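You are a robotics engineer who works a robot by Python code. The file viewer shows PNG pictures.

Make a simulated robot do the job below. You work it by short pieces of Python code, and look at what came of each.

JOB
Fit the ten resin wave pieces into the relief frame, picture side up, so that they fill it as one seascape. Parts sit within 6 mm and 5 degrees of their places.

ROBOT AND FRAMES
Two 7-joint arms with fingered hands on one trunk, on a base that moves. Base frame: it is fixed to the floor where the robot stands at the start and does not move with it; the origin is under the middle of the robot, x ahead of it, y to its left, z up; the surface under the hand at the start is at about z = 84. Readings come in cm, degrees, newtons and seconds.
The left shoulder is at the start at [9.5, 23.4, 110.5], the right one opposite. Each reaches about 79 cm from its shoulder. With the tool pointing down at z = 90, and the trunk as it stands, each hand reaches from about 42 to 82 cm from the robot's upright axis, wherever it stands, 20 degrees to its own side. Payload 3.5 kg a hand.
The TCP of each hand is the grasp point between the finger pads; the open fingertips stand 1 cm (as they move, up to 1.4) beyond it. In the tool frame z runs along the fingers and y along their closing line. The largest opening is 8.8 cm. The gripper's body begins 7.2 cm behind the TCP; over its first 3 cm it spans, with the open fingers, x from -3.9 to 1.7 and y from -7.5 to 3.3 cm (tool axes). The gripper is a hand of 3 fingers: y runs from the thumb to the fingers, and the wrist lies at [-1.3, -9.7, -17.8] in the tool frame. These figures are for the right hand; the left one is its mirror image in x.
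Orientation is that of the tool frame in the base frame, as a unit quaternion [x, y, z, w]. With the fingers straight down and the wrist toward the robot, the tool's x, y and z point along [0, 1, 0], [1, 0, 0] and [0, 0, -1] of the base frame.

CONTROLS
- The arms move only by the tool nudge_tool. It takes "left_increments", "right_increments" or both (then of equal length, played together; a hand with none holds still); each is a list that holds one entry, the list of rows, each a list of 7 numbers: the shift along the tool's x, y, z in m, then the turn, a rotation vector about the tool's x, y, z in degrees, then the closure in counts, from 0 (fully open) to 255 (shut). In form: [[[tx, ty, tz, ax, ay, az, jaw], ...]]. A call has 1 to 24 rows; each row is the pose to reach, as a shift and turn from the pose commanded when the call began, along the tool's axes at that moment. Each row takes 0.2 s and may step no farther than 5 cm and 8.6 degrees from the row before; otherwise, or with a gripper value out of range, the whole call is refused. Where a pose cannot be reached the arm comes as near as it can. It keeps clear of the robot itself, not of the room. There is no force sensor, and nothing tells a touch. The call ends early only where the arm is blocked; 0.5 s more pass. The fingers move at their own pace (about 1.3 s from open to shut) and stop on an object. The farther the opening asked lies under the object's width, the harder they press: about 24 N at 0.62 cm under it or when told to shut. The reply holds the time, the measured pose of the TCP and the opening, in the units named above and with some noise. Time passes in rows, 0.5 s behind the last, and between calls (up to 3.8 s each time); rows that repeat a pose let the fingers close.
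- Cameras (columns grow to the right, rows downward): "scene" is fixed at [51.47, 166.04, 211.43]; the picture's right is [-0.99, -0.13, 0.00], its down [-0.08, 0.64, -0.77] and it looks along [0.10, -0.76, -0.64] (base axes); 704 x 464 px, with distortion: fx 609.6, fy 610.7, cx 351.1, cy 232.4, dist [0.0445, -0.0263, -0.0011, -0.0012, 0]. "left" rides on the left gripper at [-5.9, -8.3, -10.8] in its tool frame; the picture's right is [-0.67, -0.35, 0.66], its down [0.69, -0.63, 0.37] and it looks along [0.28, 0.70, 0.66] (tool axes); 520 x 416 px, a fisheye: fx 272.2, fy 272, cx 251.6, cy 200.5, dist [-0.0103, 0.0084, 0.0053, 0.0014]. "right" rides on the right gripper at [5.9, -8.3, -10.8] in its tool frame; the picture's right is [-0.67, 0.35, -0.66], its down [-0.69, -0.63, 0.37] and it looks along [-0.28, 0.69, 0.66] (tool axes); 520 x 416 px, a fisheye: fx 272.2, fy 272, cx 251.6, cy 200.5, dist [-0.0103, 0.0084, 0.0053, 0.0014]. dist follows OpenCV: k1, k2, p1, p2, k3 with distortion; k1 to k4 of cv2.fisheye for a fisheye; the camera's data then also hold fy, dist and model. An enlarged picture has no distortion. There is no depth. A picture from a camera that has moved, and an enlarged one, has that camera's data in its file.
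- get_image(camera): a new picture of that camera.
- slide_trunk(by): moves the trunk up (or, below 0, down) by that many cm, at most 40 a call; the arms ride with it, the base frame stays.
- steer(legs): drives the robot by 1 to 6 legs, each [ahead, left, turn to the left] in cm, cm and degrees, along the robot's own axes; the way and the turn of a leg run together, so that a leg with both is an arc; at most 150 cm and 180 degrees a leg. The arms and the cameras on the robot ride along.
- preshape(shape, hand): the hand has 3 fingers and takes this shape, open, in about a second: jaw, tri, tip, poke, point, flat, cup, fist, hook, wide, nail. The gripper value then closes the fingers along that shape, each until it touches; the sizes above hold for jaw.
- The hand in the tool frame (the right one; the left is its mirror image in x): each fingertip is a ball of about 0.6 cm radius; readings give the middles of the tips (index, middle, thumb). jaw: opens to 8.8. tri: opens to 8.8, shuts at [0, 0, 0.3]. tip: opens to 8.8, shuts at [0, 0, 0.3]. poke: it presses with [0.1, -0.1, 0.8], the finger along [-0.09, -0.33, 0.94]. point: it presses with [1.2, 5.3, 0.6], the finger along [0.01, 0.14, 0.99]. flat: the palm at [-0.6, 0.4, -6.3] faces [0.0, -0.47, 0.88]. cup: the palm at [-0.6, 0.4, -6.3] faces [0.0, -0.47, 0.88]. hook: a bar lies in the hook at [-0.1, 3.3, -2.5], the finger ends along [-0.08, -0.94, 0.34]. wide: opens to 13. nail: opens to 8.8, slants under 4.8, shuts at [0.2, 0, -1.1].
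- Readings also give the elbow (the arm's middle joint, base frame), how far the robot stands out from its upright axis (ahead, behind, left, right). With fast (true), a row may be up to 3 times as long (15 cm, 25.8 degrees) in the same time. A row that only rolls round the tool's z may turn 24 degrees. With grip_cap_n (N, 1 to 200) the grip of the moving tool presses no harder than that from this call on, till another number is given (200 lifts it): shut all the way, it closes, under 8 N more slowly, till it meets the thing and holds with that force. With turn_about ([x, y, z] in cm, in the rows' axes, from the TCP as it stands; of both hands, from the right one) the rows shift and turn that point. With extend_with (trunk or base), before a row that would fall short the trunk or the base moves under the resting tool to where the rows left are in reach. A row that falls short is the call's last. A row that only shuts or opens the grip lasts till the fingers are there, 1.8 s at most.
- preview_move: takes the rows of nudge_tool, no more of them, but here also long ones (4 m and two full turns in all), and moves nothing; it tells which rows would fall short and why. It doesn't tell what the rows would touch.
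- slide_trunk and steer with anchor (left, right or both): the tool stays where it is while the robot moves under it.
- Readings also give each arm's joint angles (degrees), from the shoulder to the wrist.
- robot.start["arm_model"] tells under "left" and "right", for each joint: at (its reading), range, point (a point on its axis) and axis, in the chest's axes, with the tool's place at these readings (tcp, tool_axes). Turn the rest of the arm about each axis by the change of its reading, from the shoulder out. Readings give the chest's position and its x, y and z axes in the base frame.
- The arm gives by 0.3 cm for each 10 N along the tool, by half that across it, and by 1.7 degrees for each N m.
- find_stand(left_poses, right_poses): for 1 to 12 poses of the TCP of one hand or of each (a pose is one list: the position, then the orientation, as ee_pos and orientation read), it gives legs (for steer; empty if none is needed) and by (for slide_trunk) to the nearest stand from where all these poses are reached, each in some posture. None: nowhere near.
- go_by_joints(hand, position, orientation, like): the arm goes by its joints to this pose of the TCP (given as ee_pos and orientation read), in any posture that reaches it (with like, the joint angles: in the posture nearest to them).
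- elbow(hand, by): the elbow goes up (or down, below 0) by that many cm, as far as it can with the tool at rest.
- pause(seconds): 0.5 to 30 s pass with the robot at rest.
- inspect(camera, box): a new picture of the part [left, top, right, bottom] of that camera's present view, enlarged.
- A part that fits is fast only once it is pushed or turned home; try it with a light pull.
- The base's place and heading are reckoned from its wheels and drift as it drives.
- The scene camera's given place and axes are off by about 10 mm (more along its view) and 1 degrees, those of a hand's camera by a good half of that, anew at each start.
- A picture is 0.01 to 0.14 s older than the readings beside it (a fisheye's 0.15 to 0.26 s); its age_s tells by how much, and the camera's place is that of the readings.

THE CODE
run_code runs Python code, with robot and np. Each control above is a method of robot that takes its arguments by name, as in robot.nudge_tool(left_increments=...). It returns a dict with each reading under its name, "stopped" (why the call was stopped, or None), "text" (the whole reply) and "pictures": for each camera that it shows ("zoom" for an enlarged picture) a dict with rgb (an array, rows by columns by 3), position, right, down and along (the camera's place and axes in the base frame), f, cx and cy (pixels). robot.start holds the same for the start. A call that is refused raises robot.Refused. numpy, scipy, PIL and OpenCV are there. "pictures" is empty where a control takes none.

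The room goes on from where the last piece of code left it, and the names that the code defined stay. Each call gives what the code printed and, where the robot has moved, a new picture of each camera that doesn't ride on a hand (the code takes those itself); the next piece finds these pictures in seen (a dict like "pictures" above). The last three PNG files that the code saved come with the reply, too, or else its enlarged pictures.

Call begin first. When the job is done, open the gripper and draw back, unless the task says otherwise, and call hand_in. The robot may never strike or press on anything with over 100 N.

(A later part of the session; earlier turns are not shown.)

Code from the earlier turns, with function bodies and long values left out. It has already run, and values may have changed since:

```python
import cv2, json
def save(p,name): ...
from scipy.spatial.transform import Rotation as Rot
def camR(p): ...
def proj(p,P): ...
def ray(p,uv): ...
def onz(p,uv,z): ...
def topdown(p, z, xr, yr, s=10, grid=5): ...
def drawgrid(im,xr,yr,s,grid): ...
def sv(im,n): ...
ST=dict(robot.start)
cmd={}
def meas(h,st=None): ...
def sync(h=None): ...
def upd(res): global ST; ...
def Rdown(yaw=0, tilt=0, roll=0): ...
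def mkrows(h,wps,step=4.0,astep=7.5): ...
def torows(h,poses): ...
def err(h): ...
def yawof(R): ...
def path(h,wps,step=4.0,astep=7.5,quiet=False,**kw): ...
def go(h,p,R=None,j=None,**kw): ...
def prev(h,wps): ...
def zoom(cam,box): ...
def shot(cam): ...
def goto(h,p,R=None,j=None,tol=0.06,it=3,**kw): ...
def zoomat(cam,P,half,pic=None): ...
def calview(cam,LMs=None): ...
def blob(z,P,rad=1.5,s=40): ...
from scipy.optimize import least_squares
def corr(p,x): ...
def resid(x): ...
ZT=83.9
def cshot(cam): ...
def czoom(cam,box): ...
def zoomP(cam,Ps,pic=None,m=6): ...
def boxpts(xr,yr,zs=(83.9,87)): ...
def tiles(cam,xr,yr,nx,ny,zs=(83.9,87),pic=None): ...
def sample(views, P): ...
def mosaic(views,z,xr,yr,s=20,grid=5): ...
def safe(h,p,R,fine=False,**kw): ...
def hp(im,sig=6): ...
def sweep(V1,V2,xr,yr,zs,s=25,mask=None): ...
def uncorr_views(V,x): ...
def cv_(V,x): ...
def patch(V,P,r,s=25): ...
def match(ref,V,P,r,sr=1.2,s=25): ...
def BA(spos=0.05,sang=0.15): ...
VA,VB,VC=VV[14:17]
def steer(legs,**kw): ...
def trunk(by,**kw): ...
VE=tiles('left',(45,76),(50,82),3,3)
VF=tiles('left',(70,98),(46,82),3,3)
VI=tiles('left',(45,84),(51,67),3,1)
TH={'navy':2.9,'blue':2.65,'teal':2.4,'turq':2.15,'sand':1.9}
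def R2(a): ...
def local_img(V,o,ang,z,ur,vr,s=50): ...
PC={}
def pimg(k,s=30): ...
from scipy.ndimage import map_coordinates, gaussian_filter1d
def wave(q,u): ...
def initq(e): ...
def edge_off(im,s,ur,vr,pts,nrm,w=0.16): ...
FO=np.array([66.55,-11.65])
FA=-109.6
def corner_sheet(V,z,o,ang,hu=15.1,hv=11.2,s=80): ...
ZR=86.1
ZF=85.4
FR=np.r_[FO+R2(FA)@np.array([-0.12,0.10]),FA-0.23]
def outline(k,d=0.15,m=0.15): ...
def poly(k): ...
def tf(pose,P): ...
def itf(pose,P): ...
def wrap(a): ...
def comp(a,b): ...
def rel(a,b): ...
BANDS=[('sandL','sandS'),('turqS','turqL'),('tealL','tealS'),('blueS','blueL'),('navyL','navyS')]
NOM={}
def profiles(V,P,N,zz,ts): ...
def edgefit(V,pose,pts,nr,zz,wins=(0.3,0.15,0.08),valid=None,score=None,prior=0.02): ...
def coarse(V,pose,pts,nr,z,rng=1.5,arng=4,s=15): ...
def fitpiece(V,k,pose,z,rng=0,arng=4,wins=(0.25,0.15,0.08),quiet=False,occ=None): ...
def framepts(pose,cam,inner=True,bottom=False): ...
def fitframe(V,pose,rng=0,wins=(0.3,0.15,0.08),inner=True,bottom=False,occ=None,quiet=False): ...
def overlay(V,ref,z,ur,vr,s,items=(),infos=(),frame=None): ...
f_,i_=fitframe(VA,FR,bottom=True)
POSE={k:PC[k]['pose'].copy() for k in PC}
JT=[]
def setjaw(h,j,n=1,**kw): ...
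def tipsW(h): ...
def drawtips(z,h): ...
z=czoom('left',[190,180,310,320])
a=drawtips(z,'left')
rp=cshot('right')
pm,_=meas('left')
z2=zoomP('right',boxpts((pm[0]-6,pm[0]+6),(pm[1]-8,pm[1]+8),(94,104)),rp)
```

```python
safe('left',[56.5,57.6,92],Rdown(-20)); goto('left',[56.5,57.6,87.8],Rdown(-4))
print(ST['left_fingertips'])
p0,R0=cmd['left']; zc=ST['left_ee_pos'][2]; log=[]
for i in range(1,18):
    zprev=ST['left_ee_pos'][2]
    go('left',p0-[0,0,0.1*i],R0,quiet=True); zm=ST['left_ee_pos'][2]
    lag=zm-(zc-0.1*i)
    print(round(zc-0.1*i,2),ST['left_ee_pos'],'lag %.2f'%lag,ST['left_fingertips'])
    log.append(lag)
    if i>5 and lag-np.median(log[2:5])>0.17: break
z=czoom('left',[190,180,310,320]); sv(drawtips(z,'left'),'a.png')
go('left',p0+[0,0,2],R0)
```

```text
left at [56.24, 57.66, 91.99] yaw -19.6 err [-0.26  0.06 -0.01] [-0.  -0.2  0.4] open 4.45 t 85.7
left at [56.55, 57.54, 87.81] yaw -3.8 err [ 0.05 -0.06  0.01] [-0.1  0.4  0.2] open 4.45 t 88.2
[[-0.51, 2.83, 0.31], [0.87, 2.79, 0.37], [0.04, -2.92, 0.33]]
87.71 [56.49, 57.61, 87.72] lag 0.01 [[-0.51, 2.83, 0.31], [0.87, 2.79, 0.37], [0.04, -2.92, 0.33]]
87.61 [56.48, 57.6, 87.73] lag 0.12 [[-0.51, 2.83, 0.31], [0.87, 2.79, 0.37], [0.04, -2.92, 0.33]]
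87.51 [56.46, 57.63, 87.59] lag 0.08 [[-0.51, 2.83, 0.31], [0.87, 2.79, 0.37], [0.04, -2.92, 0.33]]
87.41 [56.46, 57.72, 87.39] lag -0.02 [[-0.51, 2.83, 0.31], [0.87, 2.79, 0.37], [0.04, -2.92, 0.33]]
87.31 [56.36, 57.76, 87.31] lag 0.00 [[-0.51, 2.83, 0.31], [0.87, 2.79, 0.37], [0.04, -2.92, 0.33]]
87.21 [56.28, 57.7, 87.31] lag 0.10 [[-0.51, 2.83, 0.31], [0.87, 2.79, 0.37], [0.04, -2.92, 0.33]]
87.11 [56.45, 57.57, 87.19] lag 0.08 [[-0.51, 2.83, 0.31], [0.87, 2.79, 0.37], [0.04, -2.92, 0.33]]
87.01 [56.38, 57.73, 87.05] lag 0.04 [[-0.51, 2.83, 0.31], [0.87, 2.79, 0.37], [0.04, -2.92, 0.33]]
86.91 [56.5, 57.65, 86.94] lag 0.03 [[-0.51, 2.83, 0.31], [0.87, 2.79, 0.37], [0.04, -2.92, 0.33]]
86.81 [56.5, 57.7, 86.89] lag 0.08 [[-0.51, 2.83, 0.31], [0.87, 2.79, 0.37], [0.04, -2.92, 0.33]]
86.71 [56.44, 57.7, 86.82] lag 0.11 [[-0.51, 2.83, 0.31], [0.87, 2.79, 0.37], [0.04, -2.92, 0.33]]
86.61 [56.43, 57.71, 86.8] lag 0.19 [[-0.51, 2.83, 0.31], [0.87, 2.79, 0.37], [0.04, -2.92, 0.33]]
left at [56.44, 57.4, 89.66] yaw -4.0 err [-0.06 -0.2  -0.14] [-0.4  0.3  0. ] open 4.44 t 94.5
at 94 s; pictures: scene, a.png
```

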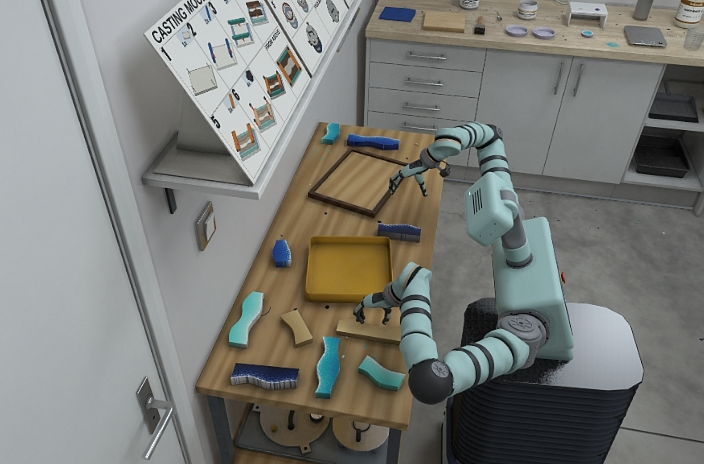

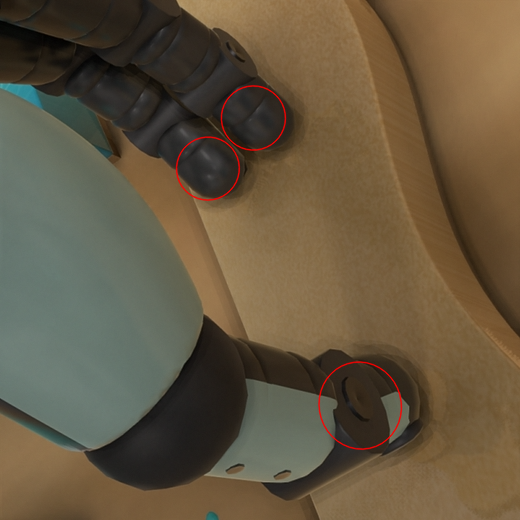

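```python
goto('left',[56.5,57.6,87.4],Rdown(-4))
p0,R0=cmd['left']; zc=ST['left_ee_pos'][2]
for i in range(1,8):
    go('left',p0-[0,0,0.15*i],R0,quiet=True); zm=ST['left_ee_pos'][2]
    lag=zm-(zc-0.15*i)
    print(round(zc-0.15*i,2),ST['left_ee_pos'],'lag %.2f'%lag,ST['left_fingertips'],ST['left_orientation'])
    if lag>0.4: break
go('left',p0+[0,0,4],R0)
```

```text
left at [56.41, 57.64, 87.38] yaw -4.0 err [-0.09  0.04 -0.02] [-0.2 -0.1  0. ] open 4.44 t 96.4
87.23 [56.67, 57.65, 87.31] lag 0.08 [[-0.51, 2.83, 0.31], [0.87, 2.79, 0.37], [0.04, -2.92, 0.33]] [0.731, 0.682, -0.001, 0.002]
87.08 [56.53, 57.54, 87.13] lag 0.05 [[-0.51, 2.83, 0.31], [0.87, 2.79, 0.37], [0.04, -2.92, 0.33]] [0.731, 0.682, -0.001, 0.002]
86.93 [56.63, 57.58, 86.8] lag -0.13 [[-0.51, 2.83, 0.31], [0.87, 2.79, 0.37], [0.04, -2.92, 0.33]] [0.731, 0.682, -0.001, 0.002]
86.78 [56.51, 57.51, 86.75] lag -0.03 [[-0.51, 2.83, 0.31], [0.87, 2.79, 0.37], [0.04, -2.92, 0.33]] [0.731, 0.682, 0.0, 0.002]
86.63 [56.51, 57.52, 86.73] lag 0.10 [[-0.51, 2.83, 0.31], [0.87, 2.79, 0.37], [0.04, -2.92, 0.33]] [0.731, 0.682, -0.001, 0.004]
86.48 [56.51, 57.51, 86.73] lag 0.25 [[-0.51, 2.83, 0.31], [0.87, 2.79, 0.37], [0.04, -2.92, 0.33]] [0.731, 0.682, -0.001, 0.004]
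86.33 [56.55, 57.46, 86.71] lag 0.38 [[-0.51, 2.83, 0.31], [0.97, 2.85, 0.22], [0.03, -2.89, 0.28]] [0.731, 0.682, -0.002, 0.003]
left at [56.32, 57.55, 91.35] yaw -4.0 err [-0.18 -0.05 -0.05] [-0.4  0.1  0. ] open 4.49 t 100.6
at 101 s; pictures: scene
```

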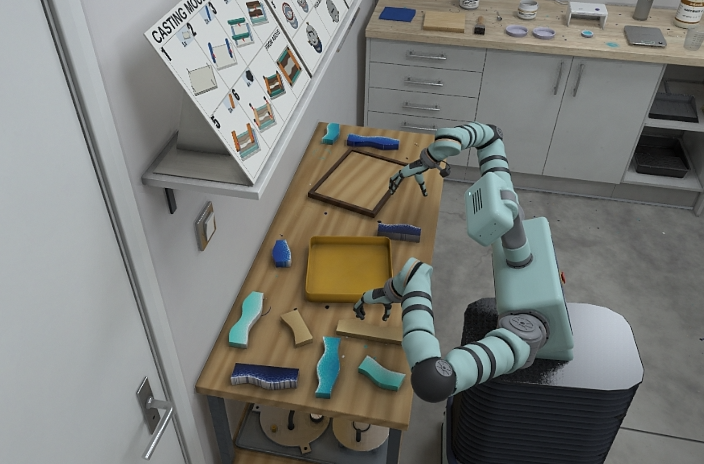

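```python
def jw(w): return float(np.clip(255*(1-w/8.8),0,255))
def grasp(k,h='left',rev=False,du=0.0,dy=None):
    p=PC[k]; c=p['com'].copy(); c[0]+=du
    if dy is None: dy=np.mean([np.degrees(np.arctan((wave(q,c[0]+0.5)-wave(q,c[0]-0.5)))) for q in p['q']])
    d=R2(dy)@np.array([0,1.]); c=c+R2(dy)@np.array([0.09*(1 if h=='left' else -1)*(-1 if rev else 1),0])
    t=np.linspace(-4,4,801); P=c+t[:,None]*d; ins=(P[:,1]>wave(p['q'][0],P[:,0]))&(P[:,1]<wave(p['q'][1],P[:,0]))
    t0,t1=t[ins][[0,-1]]
    return np.r_[c+d*(t0+t1)/2,dy+90+(180 if rev else 0)],t1-t0
def tool2(h):
    p,R=meas(h); return np.r_[p[:2],yawof(R)]
def pviews(h,k,pose,z,n=2,m=1.0,pic=None):
    pic=pic or cshot(h); L=PC[k]['L']+m; out=[pic]; E=np.linspace(-L,L,n+1)
    for i in range(n):
        P=tf(pose,np.array([[u,v] for u in np.linspace(E[i],E[i+1],3) for v in(-3-m,0,3+m)]))
        zz=zoomP(h,np.c_[P,np.full(len(P),z)],pic,3)
        if zz is not None: out.append(zz)
    return out
def handocc(h,pic):
    # rough silhouette of the hand in its own camera, from capsules in the tool frame
    p,R=meas(h); T=np.array(ST[h+'_fingertips']); sx=1 if h=='left' else -1
    m=np.zeros(pic['rgb'].shape[:2],np.uint8)
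    body=np.array([[0,170],[60,205],[110,168],[165,148],[200,160],[215,215],[240,265],[240,305],[205,312],[140,268],[105,330],[90,416],[0,416]])
    tp=proj(pic,T@R.T+p)
    if h=='right': body=np.c_[515-body[:,0],body[:,1]-5]
    cv2.fillPoly(m,[body.astype(np.int32)],1)
    f=lambda a:(int(a[0] if h=='left' else 515-a[0]),int(a[1]))
    for t in tp[:2]: cv2.line(m,f((175,180)),tuple(int(a) for a in t),1,34)
    cv2.line(m,f((225,290)),tuple(int(a) for a in tp[2]),1,44)
    def occ(P):
        uv=np.round(proj(pic,P)).astype(int); ins=(uv[:,0]>=0)&(uv[:,0]<520)&(uv[:,1]>=0)&(uv[:,1]<416)
        o=np.zeros(len(P),bool); o[ins]=m[uv[ins,1],uv[ins,0]]>0; return o
    return occ
def look(h,k,z=None,rng=0,pose=None,n=2,arng=4,fn='a.png',wins=(0.25,0.15,0.08)):
    z=PC[k]['z'] if z is None else z; pose=POSE[k] if pose is None else pose
    upd(robot.pause(seconds=0.5)); V=pviews(h,k,pose,z,n,1.0+rng)
    ps,inf=fitpiece(V,k,pose,z,rng,arng,wins=wins,occ=handocc(h,V[0])); print('   change',rel(pose,ps).round(2))
    if fn: sv(overlay(V,ps,z,(-13,13),(-6,6),40,[(k,ps,z)],[inf]),fn)
    return ps,V
k='sandL'; h='left'; G,W=grasp(k); g=comp(POSE[k],G); print(G,W,g)
setjaw(h,jw(W+2.4)); safe(h,[g[0],g[1],92],Rdown(g[2]))
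POSE[k],V=look(h,k,rng=0.8)
g=comp(POSE[k],G); goto(h,[g[0],g[1],PC[k]['z']+1.5],Rdown(g[2])); goto(h,[g[0],g[1],PC[k]['z']-0.17],Rdown(g[2]))
ps,V=look(h,k,fn='b.png'); save(V[0],'l.png')
```

```text
[ 0.109 -0.235 83.523] 3.9000000000000004 [  56.51    57.666 -100.671]
left at [56.63, 57.74, 92.11] yaw -100.8 err [0.12 0.07 0.11] [ 0.2  0.2 -0.1] open 6.02 t 104.5
sandL [ 56.66  57.64 175.74] inl 247/248/335 sd [0.01 0.01 0.08]
   change [-0.04 -0.22 -0.07]
left at [56.65, 57.86, 87.4] yaw -100.8 err [ 0.08 -0.02  0.1 ] [-0.1 -0.1 -0. ] open 6.02 t 107.5
left at [56.59, 58.01, 85.62] yaw -100.7 err [ 0.02  0.13 -0.01] [-0.1  0.   0.1] open 6.02 t 110.1
sandL [ 56.54  57.62 175.85] inl 202/210/335 sd [0.01 0.01 0.08]
   change [0.12 0.03 0.12]
at 111 s; pictures: scene, a.png, b.png, l.png
```

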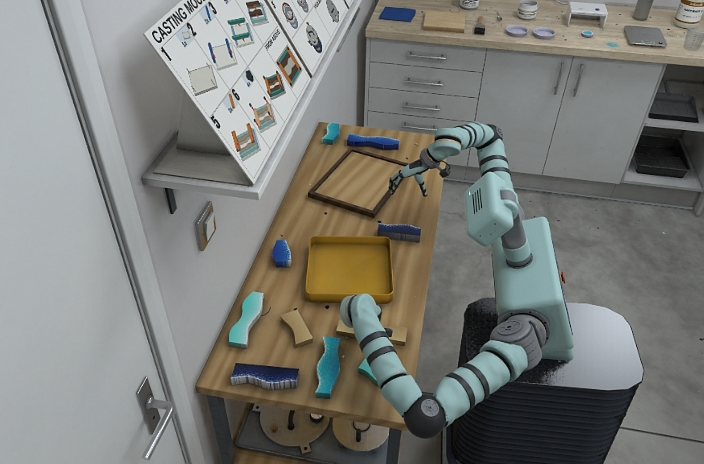

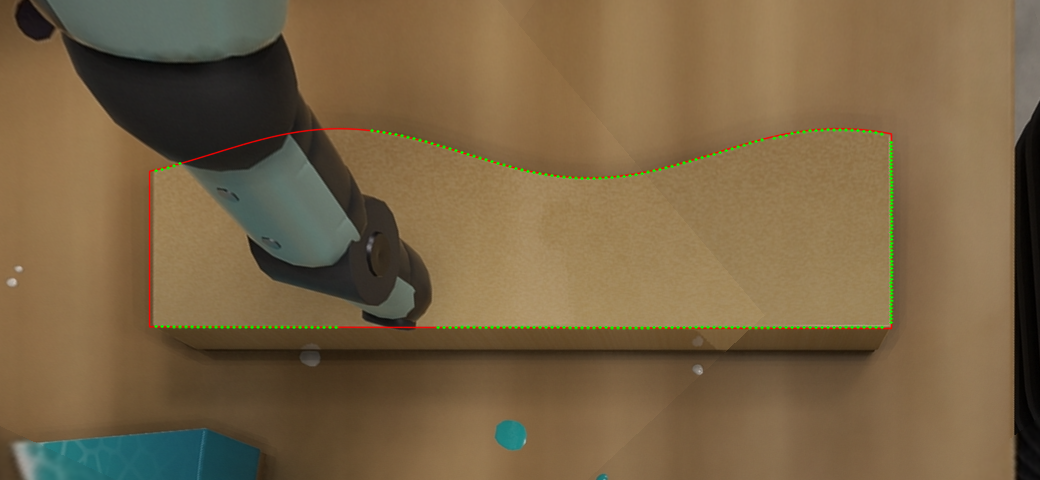

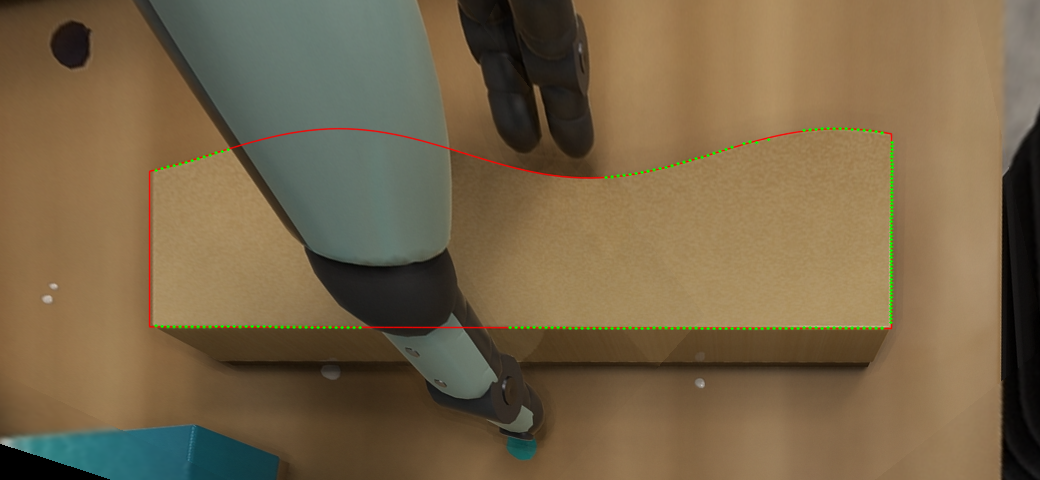

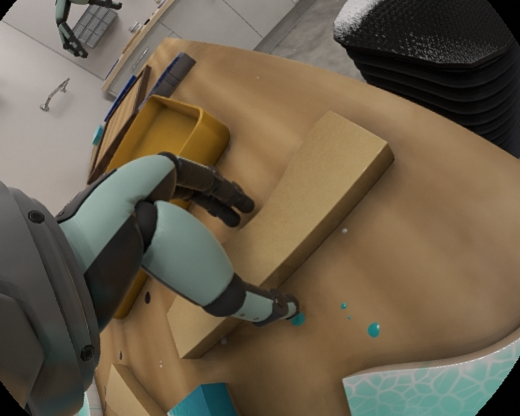

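```python
def fit6(V,k,T0,occ=None,wins=(0.3,0.15,0.08),pr=(0.02,0.02,0.1,0.01,0.01,0.01)):
    # T0=(pos(3),R) of the piece's top frame in the base; returns refined
    pts,nr=outline(k); P3=np.c_[pts,np.zeros(len(pts))]; N3=np.c_[nr,np.zeros(len(pts))]; p,R=T0; cam=V[0]['position']
    for w in wins:
        ts=np.arange(-w-0.12,w+0.121,0.01); P=P3@R.T+p; N=N3@R.T
        prf=sample(V,P[:,None,:]+N[:,None,:]*ts[None,:,None]).astype(float); ok=prf.sum(-1).min(1)>0
        g=np.linalg.norm(gaussian_filter1d(gaussian_filter1d(prf,0.7,axis=0),3,axis=1,order=1),axis=-1); g[:,np.abs(ts)>w]=0
        off=ts[g.argmax(1)]; ok&=(g.max(1)>0.4)&(np.abs(off)<w-0.011)
        if occ is not None: ok&=~occ(P)
        D=P+N*off[:,None]-cam
        def f(x,sel=ok):
            Rn=R@Rot.from_rotvec(np.radians(x[3:])).as_matrix(); pn=p+R@x[:3]
            c=Rn.T@(cam-pn); d=D[sel]@Rn; q=c[:2]+d[:,:2]*(-c[2]/d[:,2])[:,None]
            return np.r_[((q-pts[sel])*nr[sel]).sum(1),x*np.array(pr)]
        r_=least_squares(f,np.zeros(6),loss='cauchy',f_scale=max(0.02,w/5)); x=r_.x
        p,R=p+R@x[:3],R@Rot.from_rotvec(np.radians(x[3:])).as_matrix()
    return (p,R),int((np.abs(r_.fun[:-6])<0.04).sum()),int(ok.sum())
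def T3(pose,z): return np.r_[pose[:2],z],Rot.from_euler('z',pose[2],degrees=True).as_matrix()
HOLD={}
def toW(h,Tt): p,R=meas(h); return p+R@Tt[0],R@Tt[1]
def toT(h,Tw): p,R=meas(h); return R.T@(Tw[0]-p),R.T@Tw[1]
def desc(T):
    p,R=T; a=np.degrees(np.arctan2(R[1,0],R[0,0]))
    return 'xy %s z %.2f ang %.2f  slopeU %.1f slopeV %.1f'%(p[:2].round(2),p[2],a,np.degrees(np.arcsin(R[2,0])),np.degrees(np.arcsin(R[2,1])))
def pose2(T): return np.r_[T[0][:2],np.degrees(np.arctan2(T[1][1,0],T[1][0,0]))]
def inhand(h,k,fn=None,wins=(0.3,0.15,0.08),update=True):
    T=toW(h,HOLD[h]); V=pviews(h,k,pose2(T),T[0][2],2,1.0)
    T2,ni,n=fit6(V,k,T,handocc(h,V[0]),wins); d=T[1].T@(T2[0]-T[0]); a=Rot.from_matrix(T[1].T@T2[1]).as_rotvec(degrees=True)
    print('inhand',k,desc(T2),'inl %d/%d'%(ni,n),'slip',d.round(2),a.round(1))
    if update: HOLD[h]=toT(h,T2)
    if fn:
        ims=[]
        for z in V[1:]:
            im=z['rgb'].copy(); P=poly(k)
            for dz,col in((0,(255,0,0)),):
                uv=proj(z,np.c_[P,np.full(len(P),dz)]@T2[1].T+T2[0]); cv2.polylines(im,[np.round(np.clip(uv,-5000,5000)*16).astype(np.int32)],True,col,1,cv2.LINE_AA,4)
            ims.append(im)
        sv(np.hstack(ims),fn)
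    return T2,V
def close(h,W,cap=24):
    sync(h); setjaw(h,255,grip_cap_n=cap); setjaw(h,255,2); print('closed',ST[h+'_opening'],'W %.2f'%W,ST[h+'_fingertips'],ST[h+'_ee_pos'])
close(h,W)
ps,V=look(h,k,pose=ps,fn=None,rng=0.5); HOLD[h]=toT(h,T3(ps,PC[k]['z'])); inhand(h,k,update=False)
p,R=cmd[h]; go(h,p+[0,0,1.5],R,step=0.5); upd(robot.pause(seconds=1.0)); T,V=inhand(h,k,'a.png'); print(ST[h+'_fingertips']); save(V[0],'l.png')
```

```text
closed 3.22 W 3.90 [[-0.54, 2.27, 0.31], [0.97, 2.44, 0.26], [-0.17, -2.28, 0.24]] [56.61, 58.02, 85.61]
sandL [ 56.6   57.68 176.08] inl 204/208/335 sd [0.01 0.01 0.08]
   change [-0.06 -0.07  0.23]
inhand sandL xy [56.58 57.65] z 85.75 ang 176.01  slopeU 0.1 slopeV 0.3 inl 239/247 slip [ 0.01  0.04 -0.05] [ 0.3 -0.1 -0.1]
left at [56.33, 57.87, 86.96] yaw -100.7 err [-0.27 -0.15 -0.16] [0. 0. 0.] open 3.18 t 114.1
inhand sandL xy [56.62 57.57] z 87.01 ang 175.88  slopeU 0.8 slopeV 0.1 inl 235/244 slip [-0.29 -0.07 -0.13] [ 0.1 -0.8 -0.2]
[[-0.54, 2.27, 0.31], [0.98, 2.47, 0.36], [-0.17, -2.28, 0.24]]
at 115 s; pictures: scene, a.png, l.png
```

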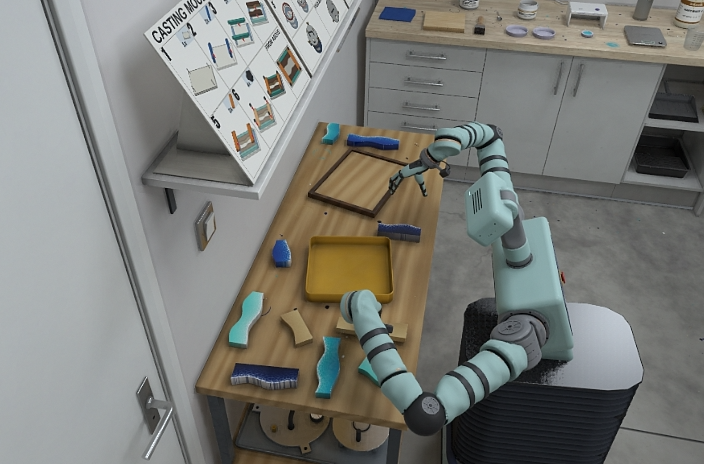

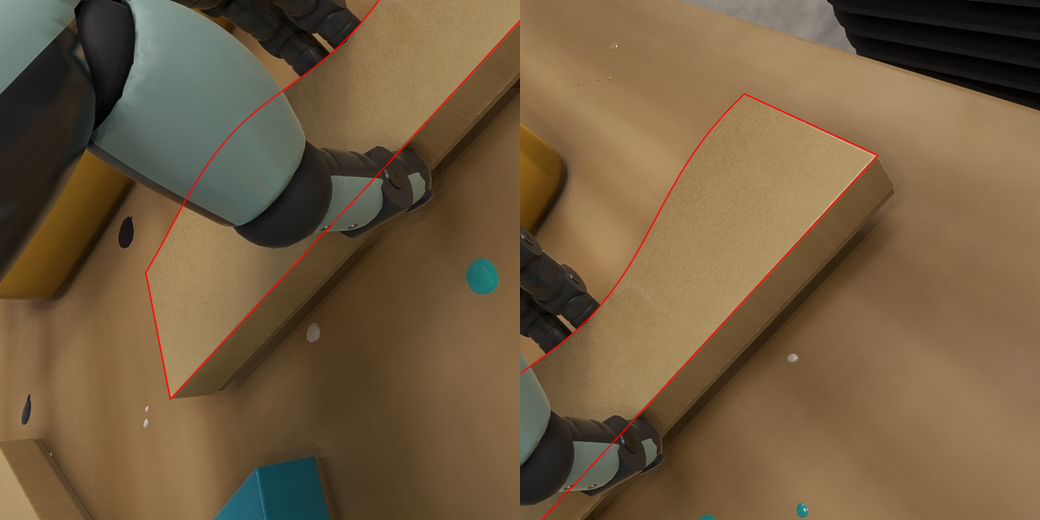

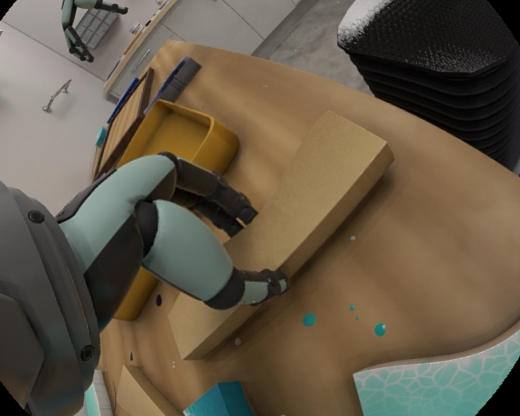

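```python
def basep(): return np.array(ST['robot x, y, heading'],float)
def driveto(x,y,hd=0.0):
    b=basep(); d=itf(b,np.array([x,y],float)); legs=[[float(d[0]),float(d[1]),0.0]]
    if abs(hd-b[2])>1.0: legs.append([0.0,0.0,float(hd-b[2])])
    return steer(legs)
p,R=cmd[h]; go(h,[p[0],p[1],97],R,step=2)
safe(h,[62,64,97],Rdown(-26),step=2.5,astep=6)
inhand(h,k)
driveto(5,-25)
upd(robot.pause(seconds=0.5)); inhand(h,k); print(ST['left_ee_pos'])
def fviews(h,pose,nx=2,ny=2,pic=None,ur=(-18,18),vr=(-14,14)):
    pic=pic or cshot(h); out=[pic]; U=np.linspace(*ur,nx+1); W_=np.linspace(*vr,ny+1)
    for i in range(nx):
        for j in range(ny):
            P=tf(pose,np.array([[u,v] for u in np.linspace(U[i],U[i+1],3) for v in np.linspace(W_[j],W_[j+1],3)]))
            zz=zoomP(h,np.r_[np.c_[P,np.full(len(P),ZF)],np.c_[P,np.full(len(P),88)]],pic,3)
            if zz is not None: out.append(zz)
    return out
V=fviews(h,FR); f_,inf=fitframe(V,FR,rng=2.5,occ=handocc(h,V[0]))
sv(overlay(V,f_,ZR,(-19,19),(-15,15),25,[],[inf],f_),'a.png'); save(V[0],'l.png')
```

```text
left at [56.52, 57.96, 97.14] yaw -100.7 err [-0.08 -0.06  0.14] [0. 0. 0.] open 3.18 t 116.4
left at [61.99, 64.0, 96.87] yaw -25.9 err [-0.01  0.   -0.13] [-0.2  0.3  0.1] open 3.18 t 119.3
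inhand sandL xy [62.16 64.14] z 96.91 ang -110.08  slopeU 1.3 slopeV -0.2 inl 238/240 slip [ 0.11 -0.16 -0.02] [ 0.  -0.2 -0.7]
steer None [5.15, -24.13, 0.4] t 123.1
inhand sandL xy [59.83 -3.91] z 96.92 ang -110.11  slopeU 1.5 slopeV -0.4 inl 236/243 slip [0.13 0.05 0.02] [-0.4 -0.2 -0.6]
[59.66, -3.92, 96.86]
frame [  66.15  -11.93 -109.83] inl 442/503/739 sd [0.01 0.01 0.04]
at 124 s; pictures: scene, a.png, l.png
```

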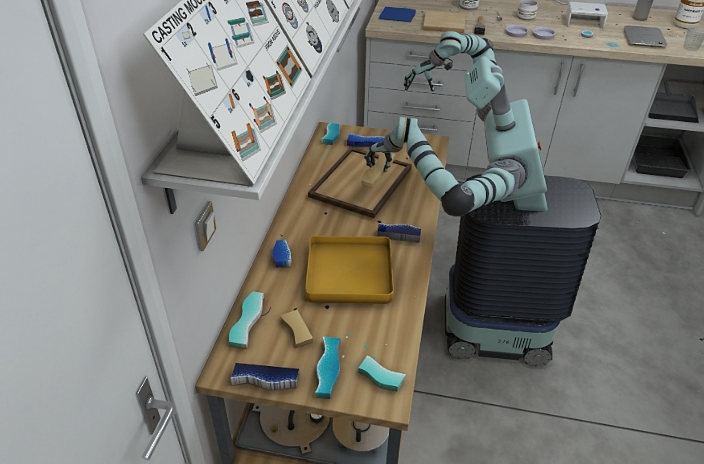

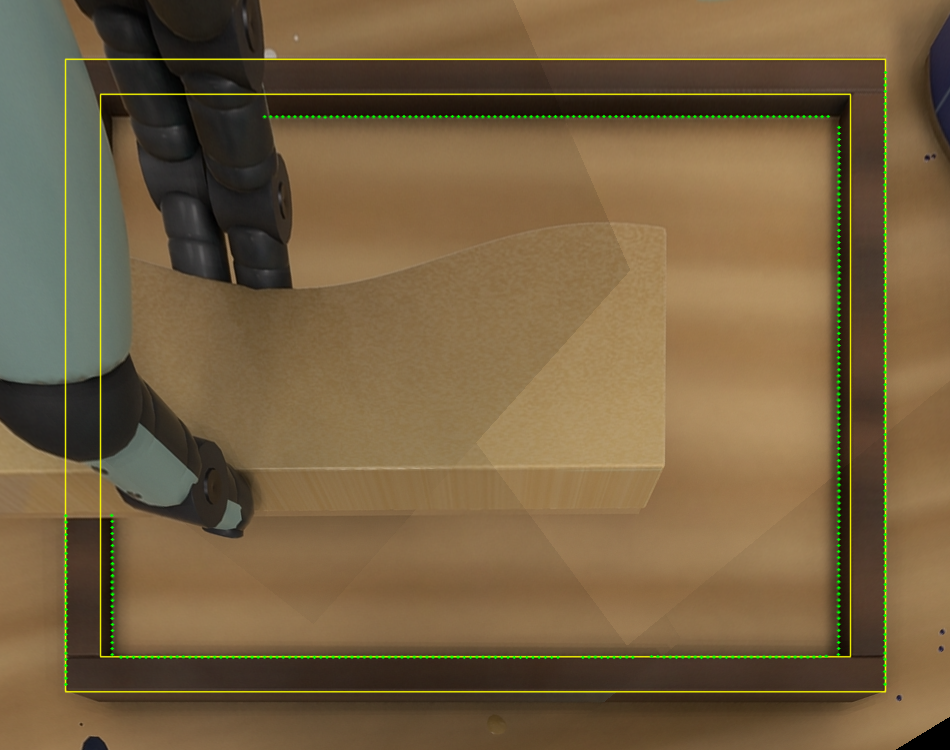

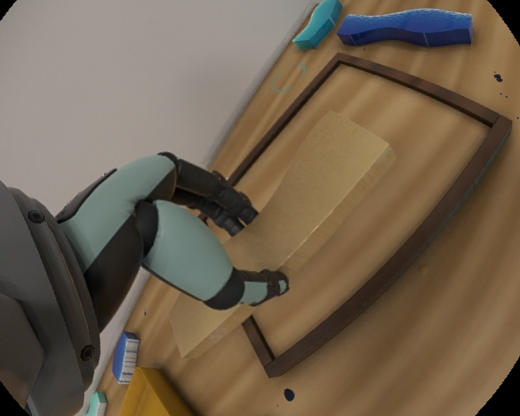

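```python
FR=f_.copy(); PLACED={}
def want(h,k,tgt,gap,level=True):
    Tw=T3(comp(FR,np.array(tgt,float)),ZF+PC[k]['th']+gap); pt,Rt=HOLD[h]
    R=Tw[1]@Rt.T
    if not level:
        R=Rdown(yawof(R))
    return Tw[0]-R@pt,R
def heldocc(h,k,pic):
    T=toW(h,HOLD[h]); P=poly(k); m=np.zeros((416,520),np.uint8)
    for dz in np.linspace(0,-PC[k]['th'],6):
        uv=proj(pic,np.c_[P,np.full(len(P),dz)]@T[1].T+T[0]); cv2.fillPoly(m,[np.round(uv).astype(np.int32)],1)
    return m
def placedmask(pic,skip=()):
    m=np.zeros((416,520),np.uint8)
    for kk,lp in PLACED.items():
        if kk in skip: continue
        P=tf(comp(FR,lp),poly(kk))
        for z in np.linspace(ZR,ZF+PC[kk]['th'],5): cv2.fillPoly(m,[np.round(proj(pic,np.c_[P,np.full(len(P),z)])).astype(np.int32)],1)
    return m
def maskocc(pic,m,base=None,dil=5):
    m=cv2.dilate(m,np.ones((dil,dil),np.uint8))
    def occ(P):
        uv=np.round(proj(pic,P)).astype(int); ins=(uv[:,0]>=0)&(uv[:,0]<520)&(uv[:,1]>=0)&(uv[:,1]<416)
        o=np.zeros(len(P),bool); o[ins]=m[uv[ins,1],uv[ins,0]]>0
        return o|base(P) if base else o
    return occ
def state(h,k,fn='a.png',rng=0,nb=(),ur=(-18,18),vr=(-14,14),nx=3,ny=2):
    global FR
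    upd(robot.pause(seconds=0.5))
    T,V=inhand(h,k); pic=V[0]; V=V+fviews(h,FR,nx,ny,pic,ur,vr)[1:]
    ho=handocc(h,pic); hm=heldocc(h,k,pic)
    f_,inf=fitframe(V,FR,rng=rng,occ=maskocc(pic,hm|placedmask(pic),ho),wins=(0.25,0.15,0.08)); print('   frame change',rel(FR,f_).round(2)); FR=f_
    items=[]; infs=[inf]
    for kk in nb:
        z=ZF+PC[kk]['th']; ps,i2=fitpiece(V,kk,comp(FR,PLACED[kk]),z,wins=(0.15,0.08),occ=maskocc(pic,hm,ho),quiet=True)
        print('   nb',kk,(rel(FR,ps)-NOM[kk]).round(2),'was',(PLACED[kk]-NOM[kk]).round(2),'inl %d/%d'%(i2['inl'],i2['n']),i2['sd'].round(2)); items.append((kk,ps,z,(255,0,255))); infs.append(i2)
    lp=rel(FR,pose2(T)); gap=T[0][2]-PC[k]['th']-ZF
    print('==',k,'off nominal',(lp-NOM[k]).round(2),'gap %.2f'%gap)
    if fn:
        sv(overlay(V,FR,T[0][2],(max(-18,lp[0]-14),min(18,lp[0]+14)),(lp[1]-7,lp[1]+7),42,[(k,pose2(T),T[0][2])]+items,infs,FR),fn); save(pic,'l.png')
    return lp,gap,V
def moveheld(h,k,off,gap,level=True,step=2,**kw):
    p,R=want(h,k,NOM[k]+np.array(off,float),gap,level); return goto(h,p,R,step=step,**kw)
p,R=want(h,k,NOM[k]+[0.3,0.4,0],2.0); print(p,yawof(R)); print(prev(h,[(p,R)]))
moveheld(h,k,[0.3,0.4,0],2.0)
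lp,gap,V=state(h,k)
```

```text
[59.689 -4.023 89.235] -25.040377429136903
every row is in reach
left fingertips at the last pose, as now bent (base frame): [[61.5, -5.6, 88.9], [62.3, -4.4, 89.0], [57.5, -3.3, 89.0]]
left at [59.51, -3.98, 89.29] yaw -24.8 err [-0.18  0.04  0.06] [ 0.  -0.1  0.3] open 3.12 t 126.6
inhand sandL xy [59.73 -3.97] z 89.35 ang -109.32  slopeU -0.7 slopeV -0.1 inl 237/238 slip [-0.02  0.02 -0.01] [-0.   0.8  0.2]
frame [  66.14  -11.88 -109.85] inl 397/402/739 sd [0.01 0.01 0.04]
   frame change [-0.04 -0.03 -0.02]
== sandL off nominal [0.35 0.28 0.54] gap 2.05
at 127 s; pictures: scene, a.png, l.png
```

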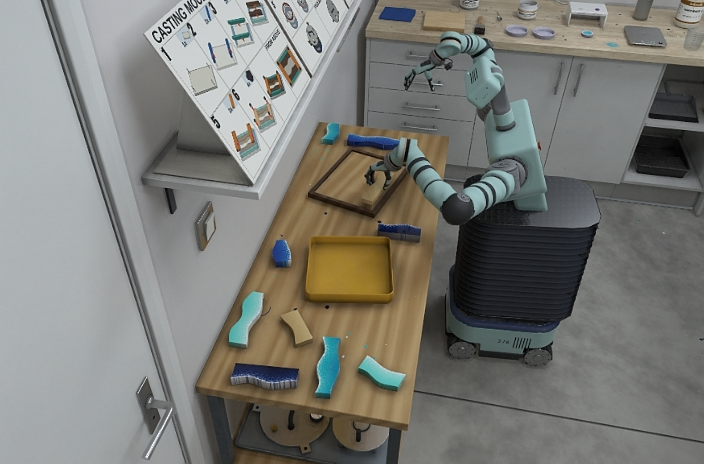

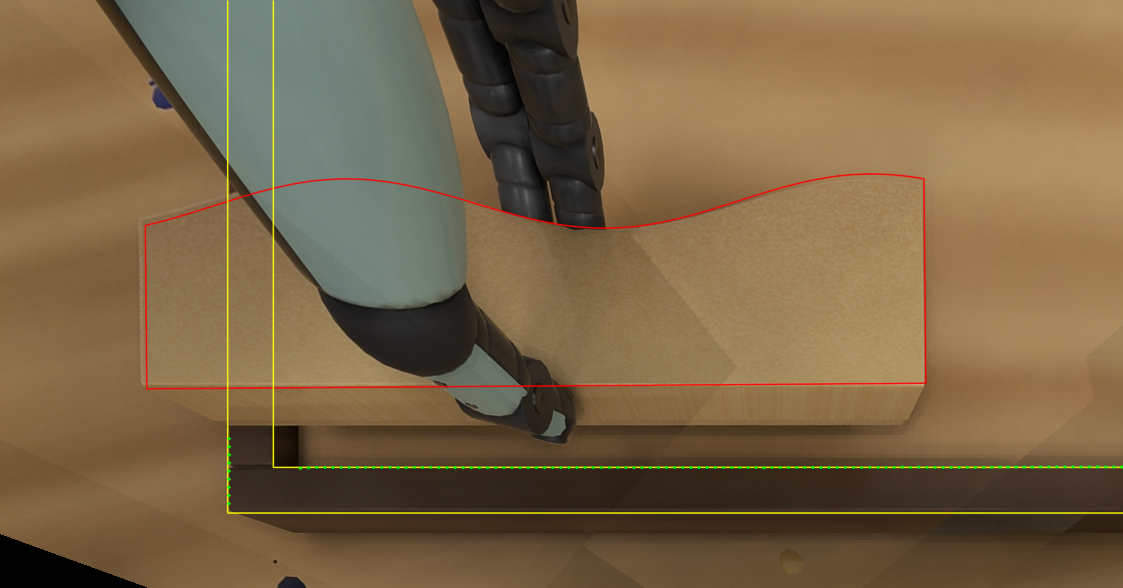

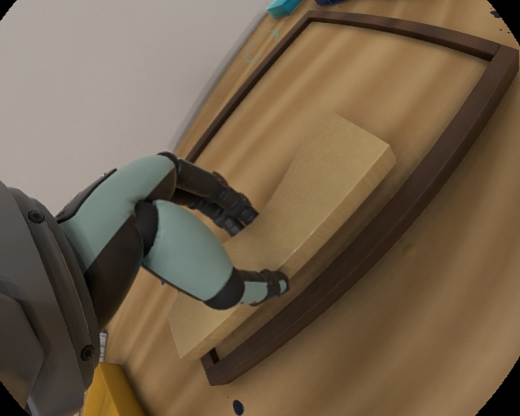

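```python
def goto(h,p,R=None,j=None,tol=0.06,it=6,gain=0.7,atol=0.3,quiet=False,**kw):
    p=np.array(p,float); R=meas(h)[1] if R is None else R
    sync(h); ok=go(h,p,R,j,quiet=True,**kw); hist=[]
    for i in range(it):
        pm,Rm=meas(h); rv=Rot.from_matrix(R@Rm.T).as_rotvec(); hist.append(round(float(np.linalg.norm(pm-p)),2))
        if not ok or (np.linalg.norm(pm-p)<tol and np.degrees(np.linalg.norm(rv))<atol): break
        sync(h); ok=go(h,pm+gain*(p-pm),Rot.from_rotvec(rv*gain).as_matrix()@Rm,j,quiet=True)
    pm,Rm=meas(h)
    if not quiet: print(h,'at',ST[h+'_ee_pos'],'yaw %.1f'%yawof(Rm),'err',(pm-p).round(2),Rot.from_matrix(Rm@R.T).as_rotvec(degrees=True).round(1),hist,'open',ST[h+'_opening'],'t',ST['clock'])
    return ok
moveheld(h,k,[0.3,0.35,0],1.1)
moveheld(h,k,[0.3,0.35,0],0.3,step=0.4,it=2)
lp,gap,V=state(h,k)
```

```text
left at [59.56, -3.92, 88.16] yaw -25.3 err [-0.05  0.05 -0.19] [ 0.1  0.2 -0. ] [0.2, 0.24, 0.13, 0.16, 0.09, 0.19] open 3.09 t 130.9
left at [59.57, -4.02, 87.59] yaw -25.3 err [-0.04 -0.05  0.04] [ 0.  -0.1 -0. ] [0.22, 0.19] open 3.07 t 132.8
inhand sandL xy [59.76 -3.94] z 87.56 ang -109.56  slopeU -0.7 slopeV 0.5 inl 245/246 slip [-0.05 -0.03 -0.09] [0.3 0.6 0.3]
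frame [  66.14  -11.83 -109.86] inl 327/327/739 sd [0.01 0.01 0.05]
   frame change [-0.05 -0.01 -0.01]
== sandL off nominal [0.35 0.31 0.3 ] gap 0.26
at 133 s; pictures: scene, a.png, l.png
```

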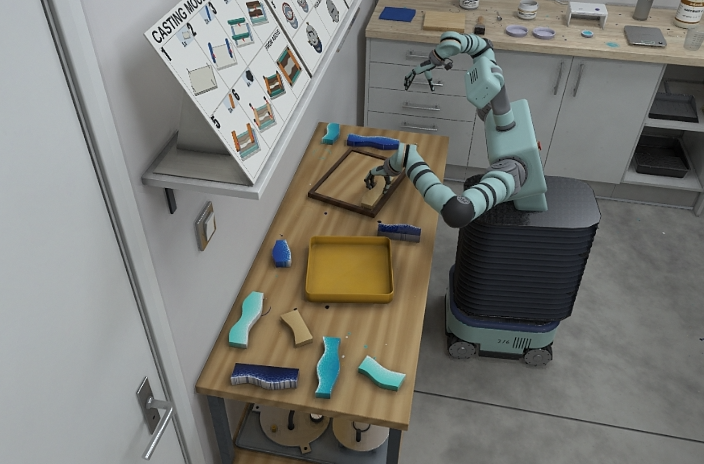

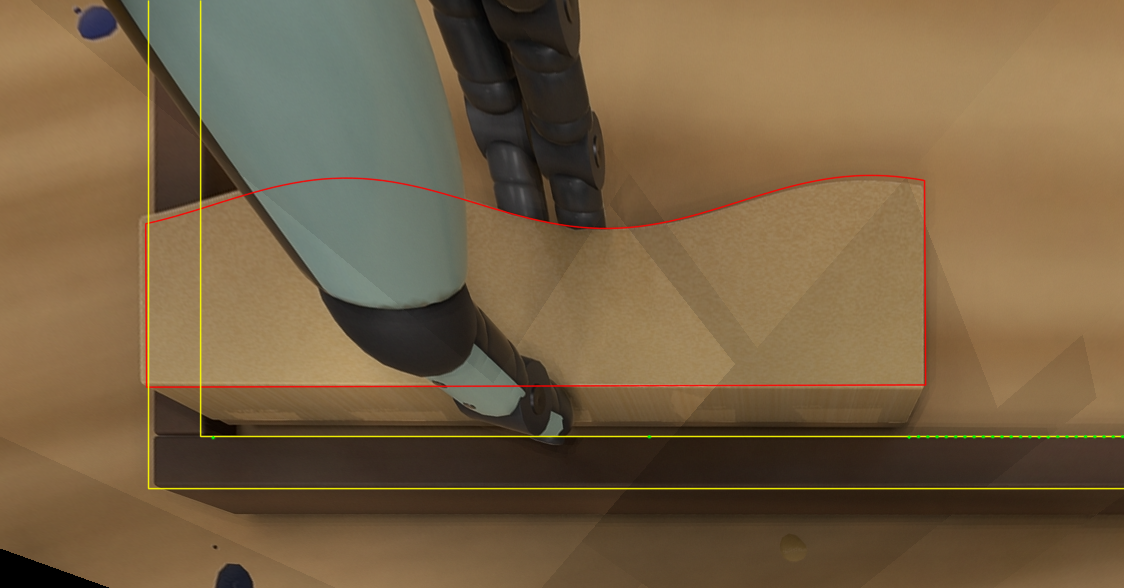

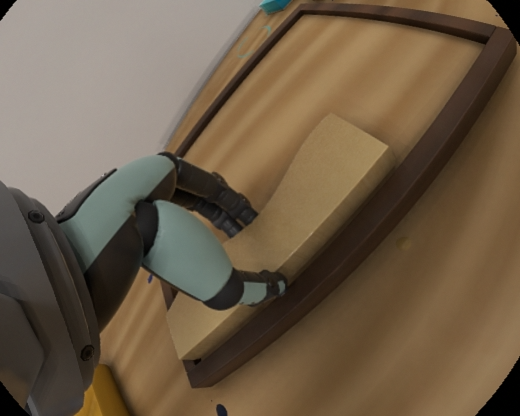

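```python
def xview(V,Rw,tw):
    out=[]
    for v in V:
        q=dict(v); q['position']=Rw@v['position']+tw; q['right'],q['down'],q['along']=camR(v)@Rw.T; out.append(q)
    return out
def fitframe6(V,pose,occ=None,wins=(0.3,0.15,0.1),quiet=False):
    # fits frame x,y,yaw and a small height/tilt correction of the camera; returns corrected views
    pose=np.array(pose,float); tot=np.zeros(3)
    for w in wins:
        cam=V[0]['position']; pts,nr,zz=framepts(pose,cam,True,True); wt=np.where(zz<84.5,0.3,1.0)
        P=tf(pose,pts); N=nr@R2(pose[2]).T; ts=np.arange(-w-0.12,w+0.121,0.01)
        pr=profiles(V,P,N,zz,ts); ok=pr.sum(-1).min(1)>0
        d=gaussian_filter1d(gaussian_filter1d(pr,0.7,axis=0),3,axis=1,order=1); g=np.maximum(0,d.sum(-1))/1.7; g[:,np.abs(ts)>w]=0
        off=ts[g.argmax(1)]; ok&=(g.max(1)>0.8)&(np.abs(off)<w-0.011)
        if occ is not None: ok&=~occ(np.c_[P,zz])
        E=P+N*off[:,None]; D=np.c_[E,zz]-cam
        def f(x):
            d_=D[ok]@Rot.from_rotvec(np.radians([x[4],x[5],0])).as_matrix().T; c=cam+[0,0,x[3]]
            q=c[:2]+d_[:,:2]*((zz[ok]-c[2])/d_[:,2])[:,None]
            return np.r_[((itf(x[:3],q)-pts[ok])*nr[ok]).sum(1)*wt[ok],(x[:3]-pose)*0.02,(x[3:]+tot)*[0.15,0.15,0.15]]
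        r_=least_squares(f,np.r_[pose,0,0,0],loss='cauchy',f_scale=max(0.025,w/4)); x=r_.x; pose=x[:3]; tot+=x[3:]
        Rw=Rot.from_rotvec(np.radians([x[4],x[5],0])).as_matrix(); V=xview(V,Rw,cam+[0,0,x[3]]-Rw@cam)
    inl=ok.copy(); inl[ok]=np.abs(r_.fun[:-6])<0.05
    sides=[int((inl&(sg*pts[:,ax]>(14.9 if ax==0 else 11.2))&(nr[:,ax]!=0)).sum()) for ax in(0,1) for sg in(-1,1)]
    if not quiet: print('frame',pose.round(2),'cam dz,rx,ry',tot.round(2),'inl %d/%d'%(inl.sum(),ok.sum()),'L,R,near,far',sides)
    return pose,V,dict(ok=inl,P=E,zz=zz)
def state(h,k,fn='a.png',rng=0,nb=(),nx=3,ny=2):
    global FR
    upd(robot.pause(seconds=0.5))
    T=toW(h,HOLD[h]); V=pviews(h,k,pose2(T),T[0][2],2,1.0); pic=V[0]; V=V+fviews(h,FR,nx,ny,pic)[1:]
    ho=handocc(h,pic); hm=heldocc(h,k,pic); oc=maskocc(pic,hm|placedmask(pic),ho,3); f0=FR
    if rng: f0,_=fitframe(V,FR,rng=rng,occ=oc,quiet=True)
    f_,V,inf=fitframe6(V,f0,oc); print('   frame change',rel(FR,f_).round(2)); FR=f_
    T2,ni,n=fit6(V,k,T,ho,(0.35,0.15,0.08)); d=T[1].T@(T2[0]-T[0]); a=Rot.from_matrix(T[1].T@T2[1]).as_rotvec(degrees=True)
    print('inhand',k,desc(T2),'inl %d/%d'%(ni,n),'slip',d.round(2),a.round(1)); T=T2; HOLD[h]=toT(h,T)
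    items=[]; infs=[inf]
    for kk in nb:
        z=ZF+PC[kk]['th']; ps,i2=fitpiece(V,kk,comp(FR,PLACED[kk]),z,wins=(0.2,0.08),occ=maskocc(pic,hm,ho,3),quiet=True)
        print('   nb',kk,(rel(FR,ps)-NOM[kk]).round(2),'was',(PLACED[kk]-NOM[kk]).round(2),'inl %d/%d'%(i2['inl'],i2['n']),i2['sd'].round(2)); items.append((kk,ps,z,(255,0,255))); infs.append(i2)
    lp=rel(FR,pose2(T)); gap=T[0][2]-PC[k]['th']-ZF
    print('==',k,'off nominal',(lp-NOM[k]).round(2),'gap %.2f'%gap,'grip depth %.2f'%(-(T[1].T@(tipsW(h)-T[0]).T)[2]).mean())
    if fn:
        sv(overlay(V,FR,T[0][2],(lp[0]-13,lp[0]+13),(lp[1]-7,lp[1]+6),42,[(k,pose2(T),T[0][2])]+items,infs,FR),fn); save(pic,'l.png')
    return lp,gap,V
lp,gap,V=state(h,k,fn=None)
moveheld(h,k,[-0.15,-0.08,0],0.2,step=0.2,it=1)
lp,gap,V=state(h,k)
```

```text
frame [  66.14  -11.89 -109.85] cam dz,rx,ry [0.07 0.01 0.11] inl 467/477 L,R,near,far [23, 178, 168, 98]
   frame change [0.06 0.02 0.01]
inhand sandL xy [59.74 -3.95] z 87.60 ang -109.47  slopeU -0.9 slopeV 0.4 inl 246/246 slip [ 0.02 -0.01  0.04] [-0.1  0.1  0.1]
== sandL off nominal [0.31 0.28 0.38] gap 0.30 grip depth 0.29
left at [59.4, -3.44, 87.48] yaw -25.9 err [ 0.01  0.02 -0.02] [-0.1  0.5 -0.2] [0.22] open 3.07 t 135.2
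frame [  66.15  -11.84 -109.81] cam dz,rx,ry [0.15 0.09 0.15] inl 386/422 L,R,near,far [22, 151, 114, 99]
   frame change [-0.06 -0.01  0.04]
inhand sandL xy [59.52 -3.47] z 87.53 ang -109.64  slopeU 0.5 slopeV -0.5 inl 246/247 slip [ 0.1  -0.02  0.04] [ 0.1 -0.3  0.4]
== sandL off nominal [-0.02 -0.08  0.17] gap 0.23 grip depth 0.31
at 136 s; pictures: scene, a.png, l.png
```

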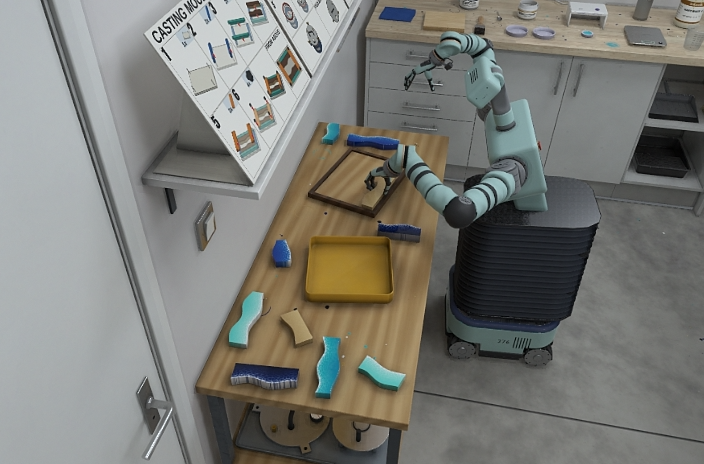

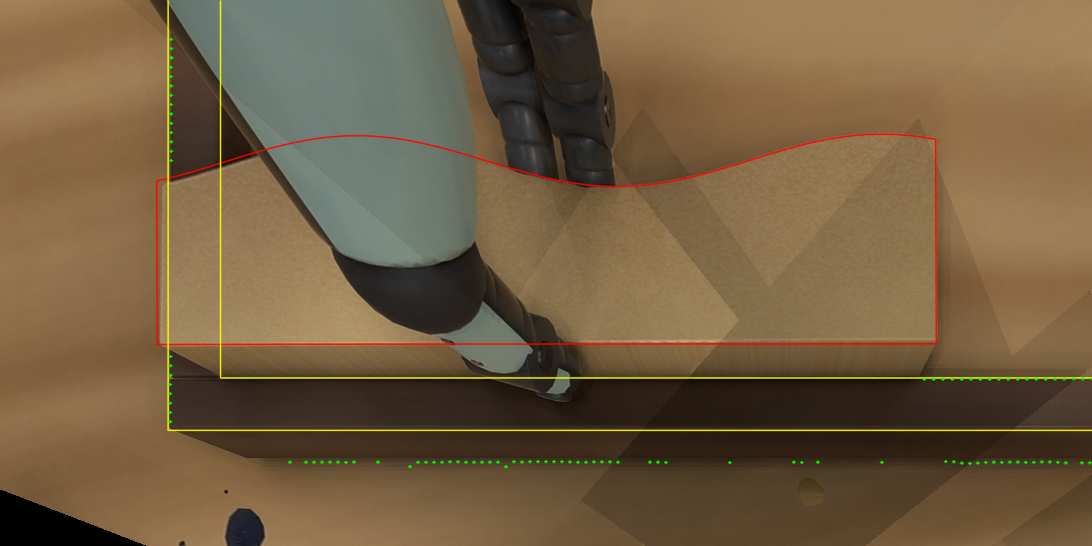

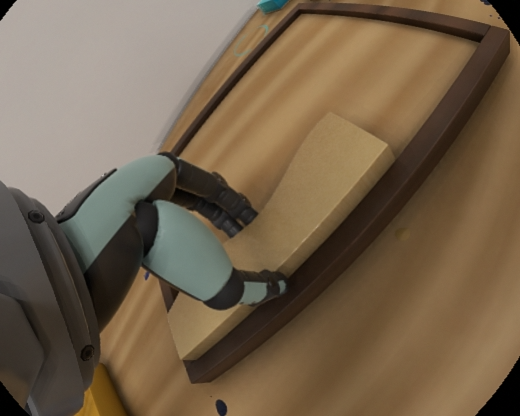

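```python
_fp=framepts
def framepts(pose,cam,inner=True,bottom=False): return _fp(pose,cam,inner,False)
def nudge(h,d,**kw):
    p,R=cmd[h]; return go(h,p+np.array(d,float),R,**kw)
def fdir(du,dv,dz=0): return np.r_[R2(FR[2])@np.array([du,dv],float),dz]
def release(h,w):
    setjaw(h,jw(w),1); setjaw(h,jw(w),2); print('released',ST[h+'_opening'],ST[h+'_fingertips'])
def survey(h,ks,fn='a.png',rng=0,prng=0,nx=3,ny=2,s=32,upd_=True):
    global FR
    upd(robot.pause(seconds=0.5)); V=fviews(h,FR,nx,ny); pic=V[0]; ho=handocc(h,pic); f0=FR
    oc=maskocc(pic,placedmask(pic),ho,3)
    if rng: f0,_=fitframe(V,FR,rng=rng,occ=oc,quiet=True)
    f_,V,inf=fitframe6(V,f0,oc); print('   frame change',rel(FR,f_).round(2)); FR=f_; items=[]; infs=[inf]
    for kk in ks:
        z=ZF+PC[kk]['th']; ps,i2=fitpiece(V,kk,comp(FR,PLACED[kk]),z,rng=prng,arng=3,wins=(0.2,0.12,0.07),occ=ho,quiet=True)
        print('  ',kk,(rel(FR,ps)-NOM[kk]).round(2),'was',(PLACED[kk]-NOM[kk]).round(2),'inl %d/%d'%(i2['inl'],i2['n']),i2['sd'].round(2)); items.append((kk,ps,z)); infs.append(i2)
        if upd_ and i2['inl']>60 and i2['sd'][0]<0.06: PLACED[kk]=rel(FR,ps)
    sv(overlay(V,FR,87.6,(-18,18),(-14,14),s,items,infs[:1],FR),fn); save(pic,'l.png'); return V
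nudge(h,fdir(-0.05,0,-0.2)); print(inhand(h,k)[0][0])
release(h,W+1.4); PLACED[k]=lp
nudge(h,[0,0,3],step=1)
def viewpose(h,u=-9,v=0,z=103,yaw=-10,tilt=12):
    p=tf(FR,np.array([u,v],float)); return safe(h,[p[0],p[1],z],Rdown(FR[2]+90+yaw,tilt))
viewpose(h,-12,-2,102)
V=survey(h,['sandL'])
```

```text
left at [59.41, -3.48, 87.33] yaw -26.0 err [ 0.05 -0.04  0.07] [-0.1  0.5 -0.4] open 3.09 t 136.2
inhand sandL xy [59.52 -3.54] z 87.32 ang -109.59  slopeU 0.0 slopeV -0.2 inl 246/246 slip [ 0.04  0.   -0.06] [0.2 0.5 0.2]
[59.519 -3.544 87.318]
released 5.19 [[-0.46, 3.13, 0.33], [0.95, 3.25, 0.3], [-0.01, -3.22, 0.15]]
left at [59.46, -3.12, 90.27] yaw -26.0 err [0.1  0.32 0.01] [-0.   0.4 -0.4] open 5.19 t 139.3
left at [68.34, 0.47, 101.79] yaw -30.1 err [ 0.    0.34 -0.21] [-0.4  0.1 -0.2] open 5.19 t 140.6
frame [  66.17  -11.98 -109.76] cam dz,rx,ry [0.2  0.01 0.03] inl 700/721 L,R,near,far [150, 186, 129, 235]
   frame change [0.13 0.06 0.05]
   sandL [-0.07 -0.05  0.06] was [-0.02 -0.08  0.17] inl 335/335 [0.01 0.01 0.07]
at 141 s; pictures: scene, a.png, l.png
```

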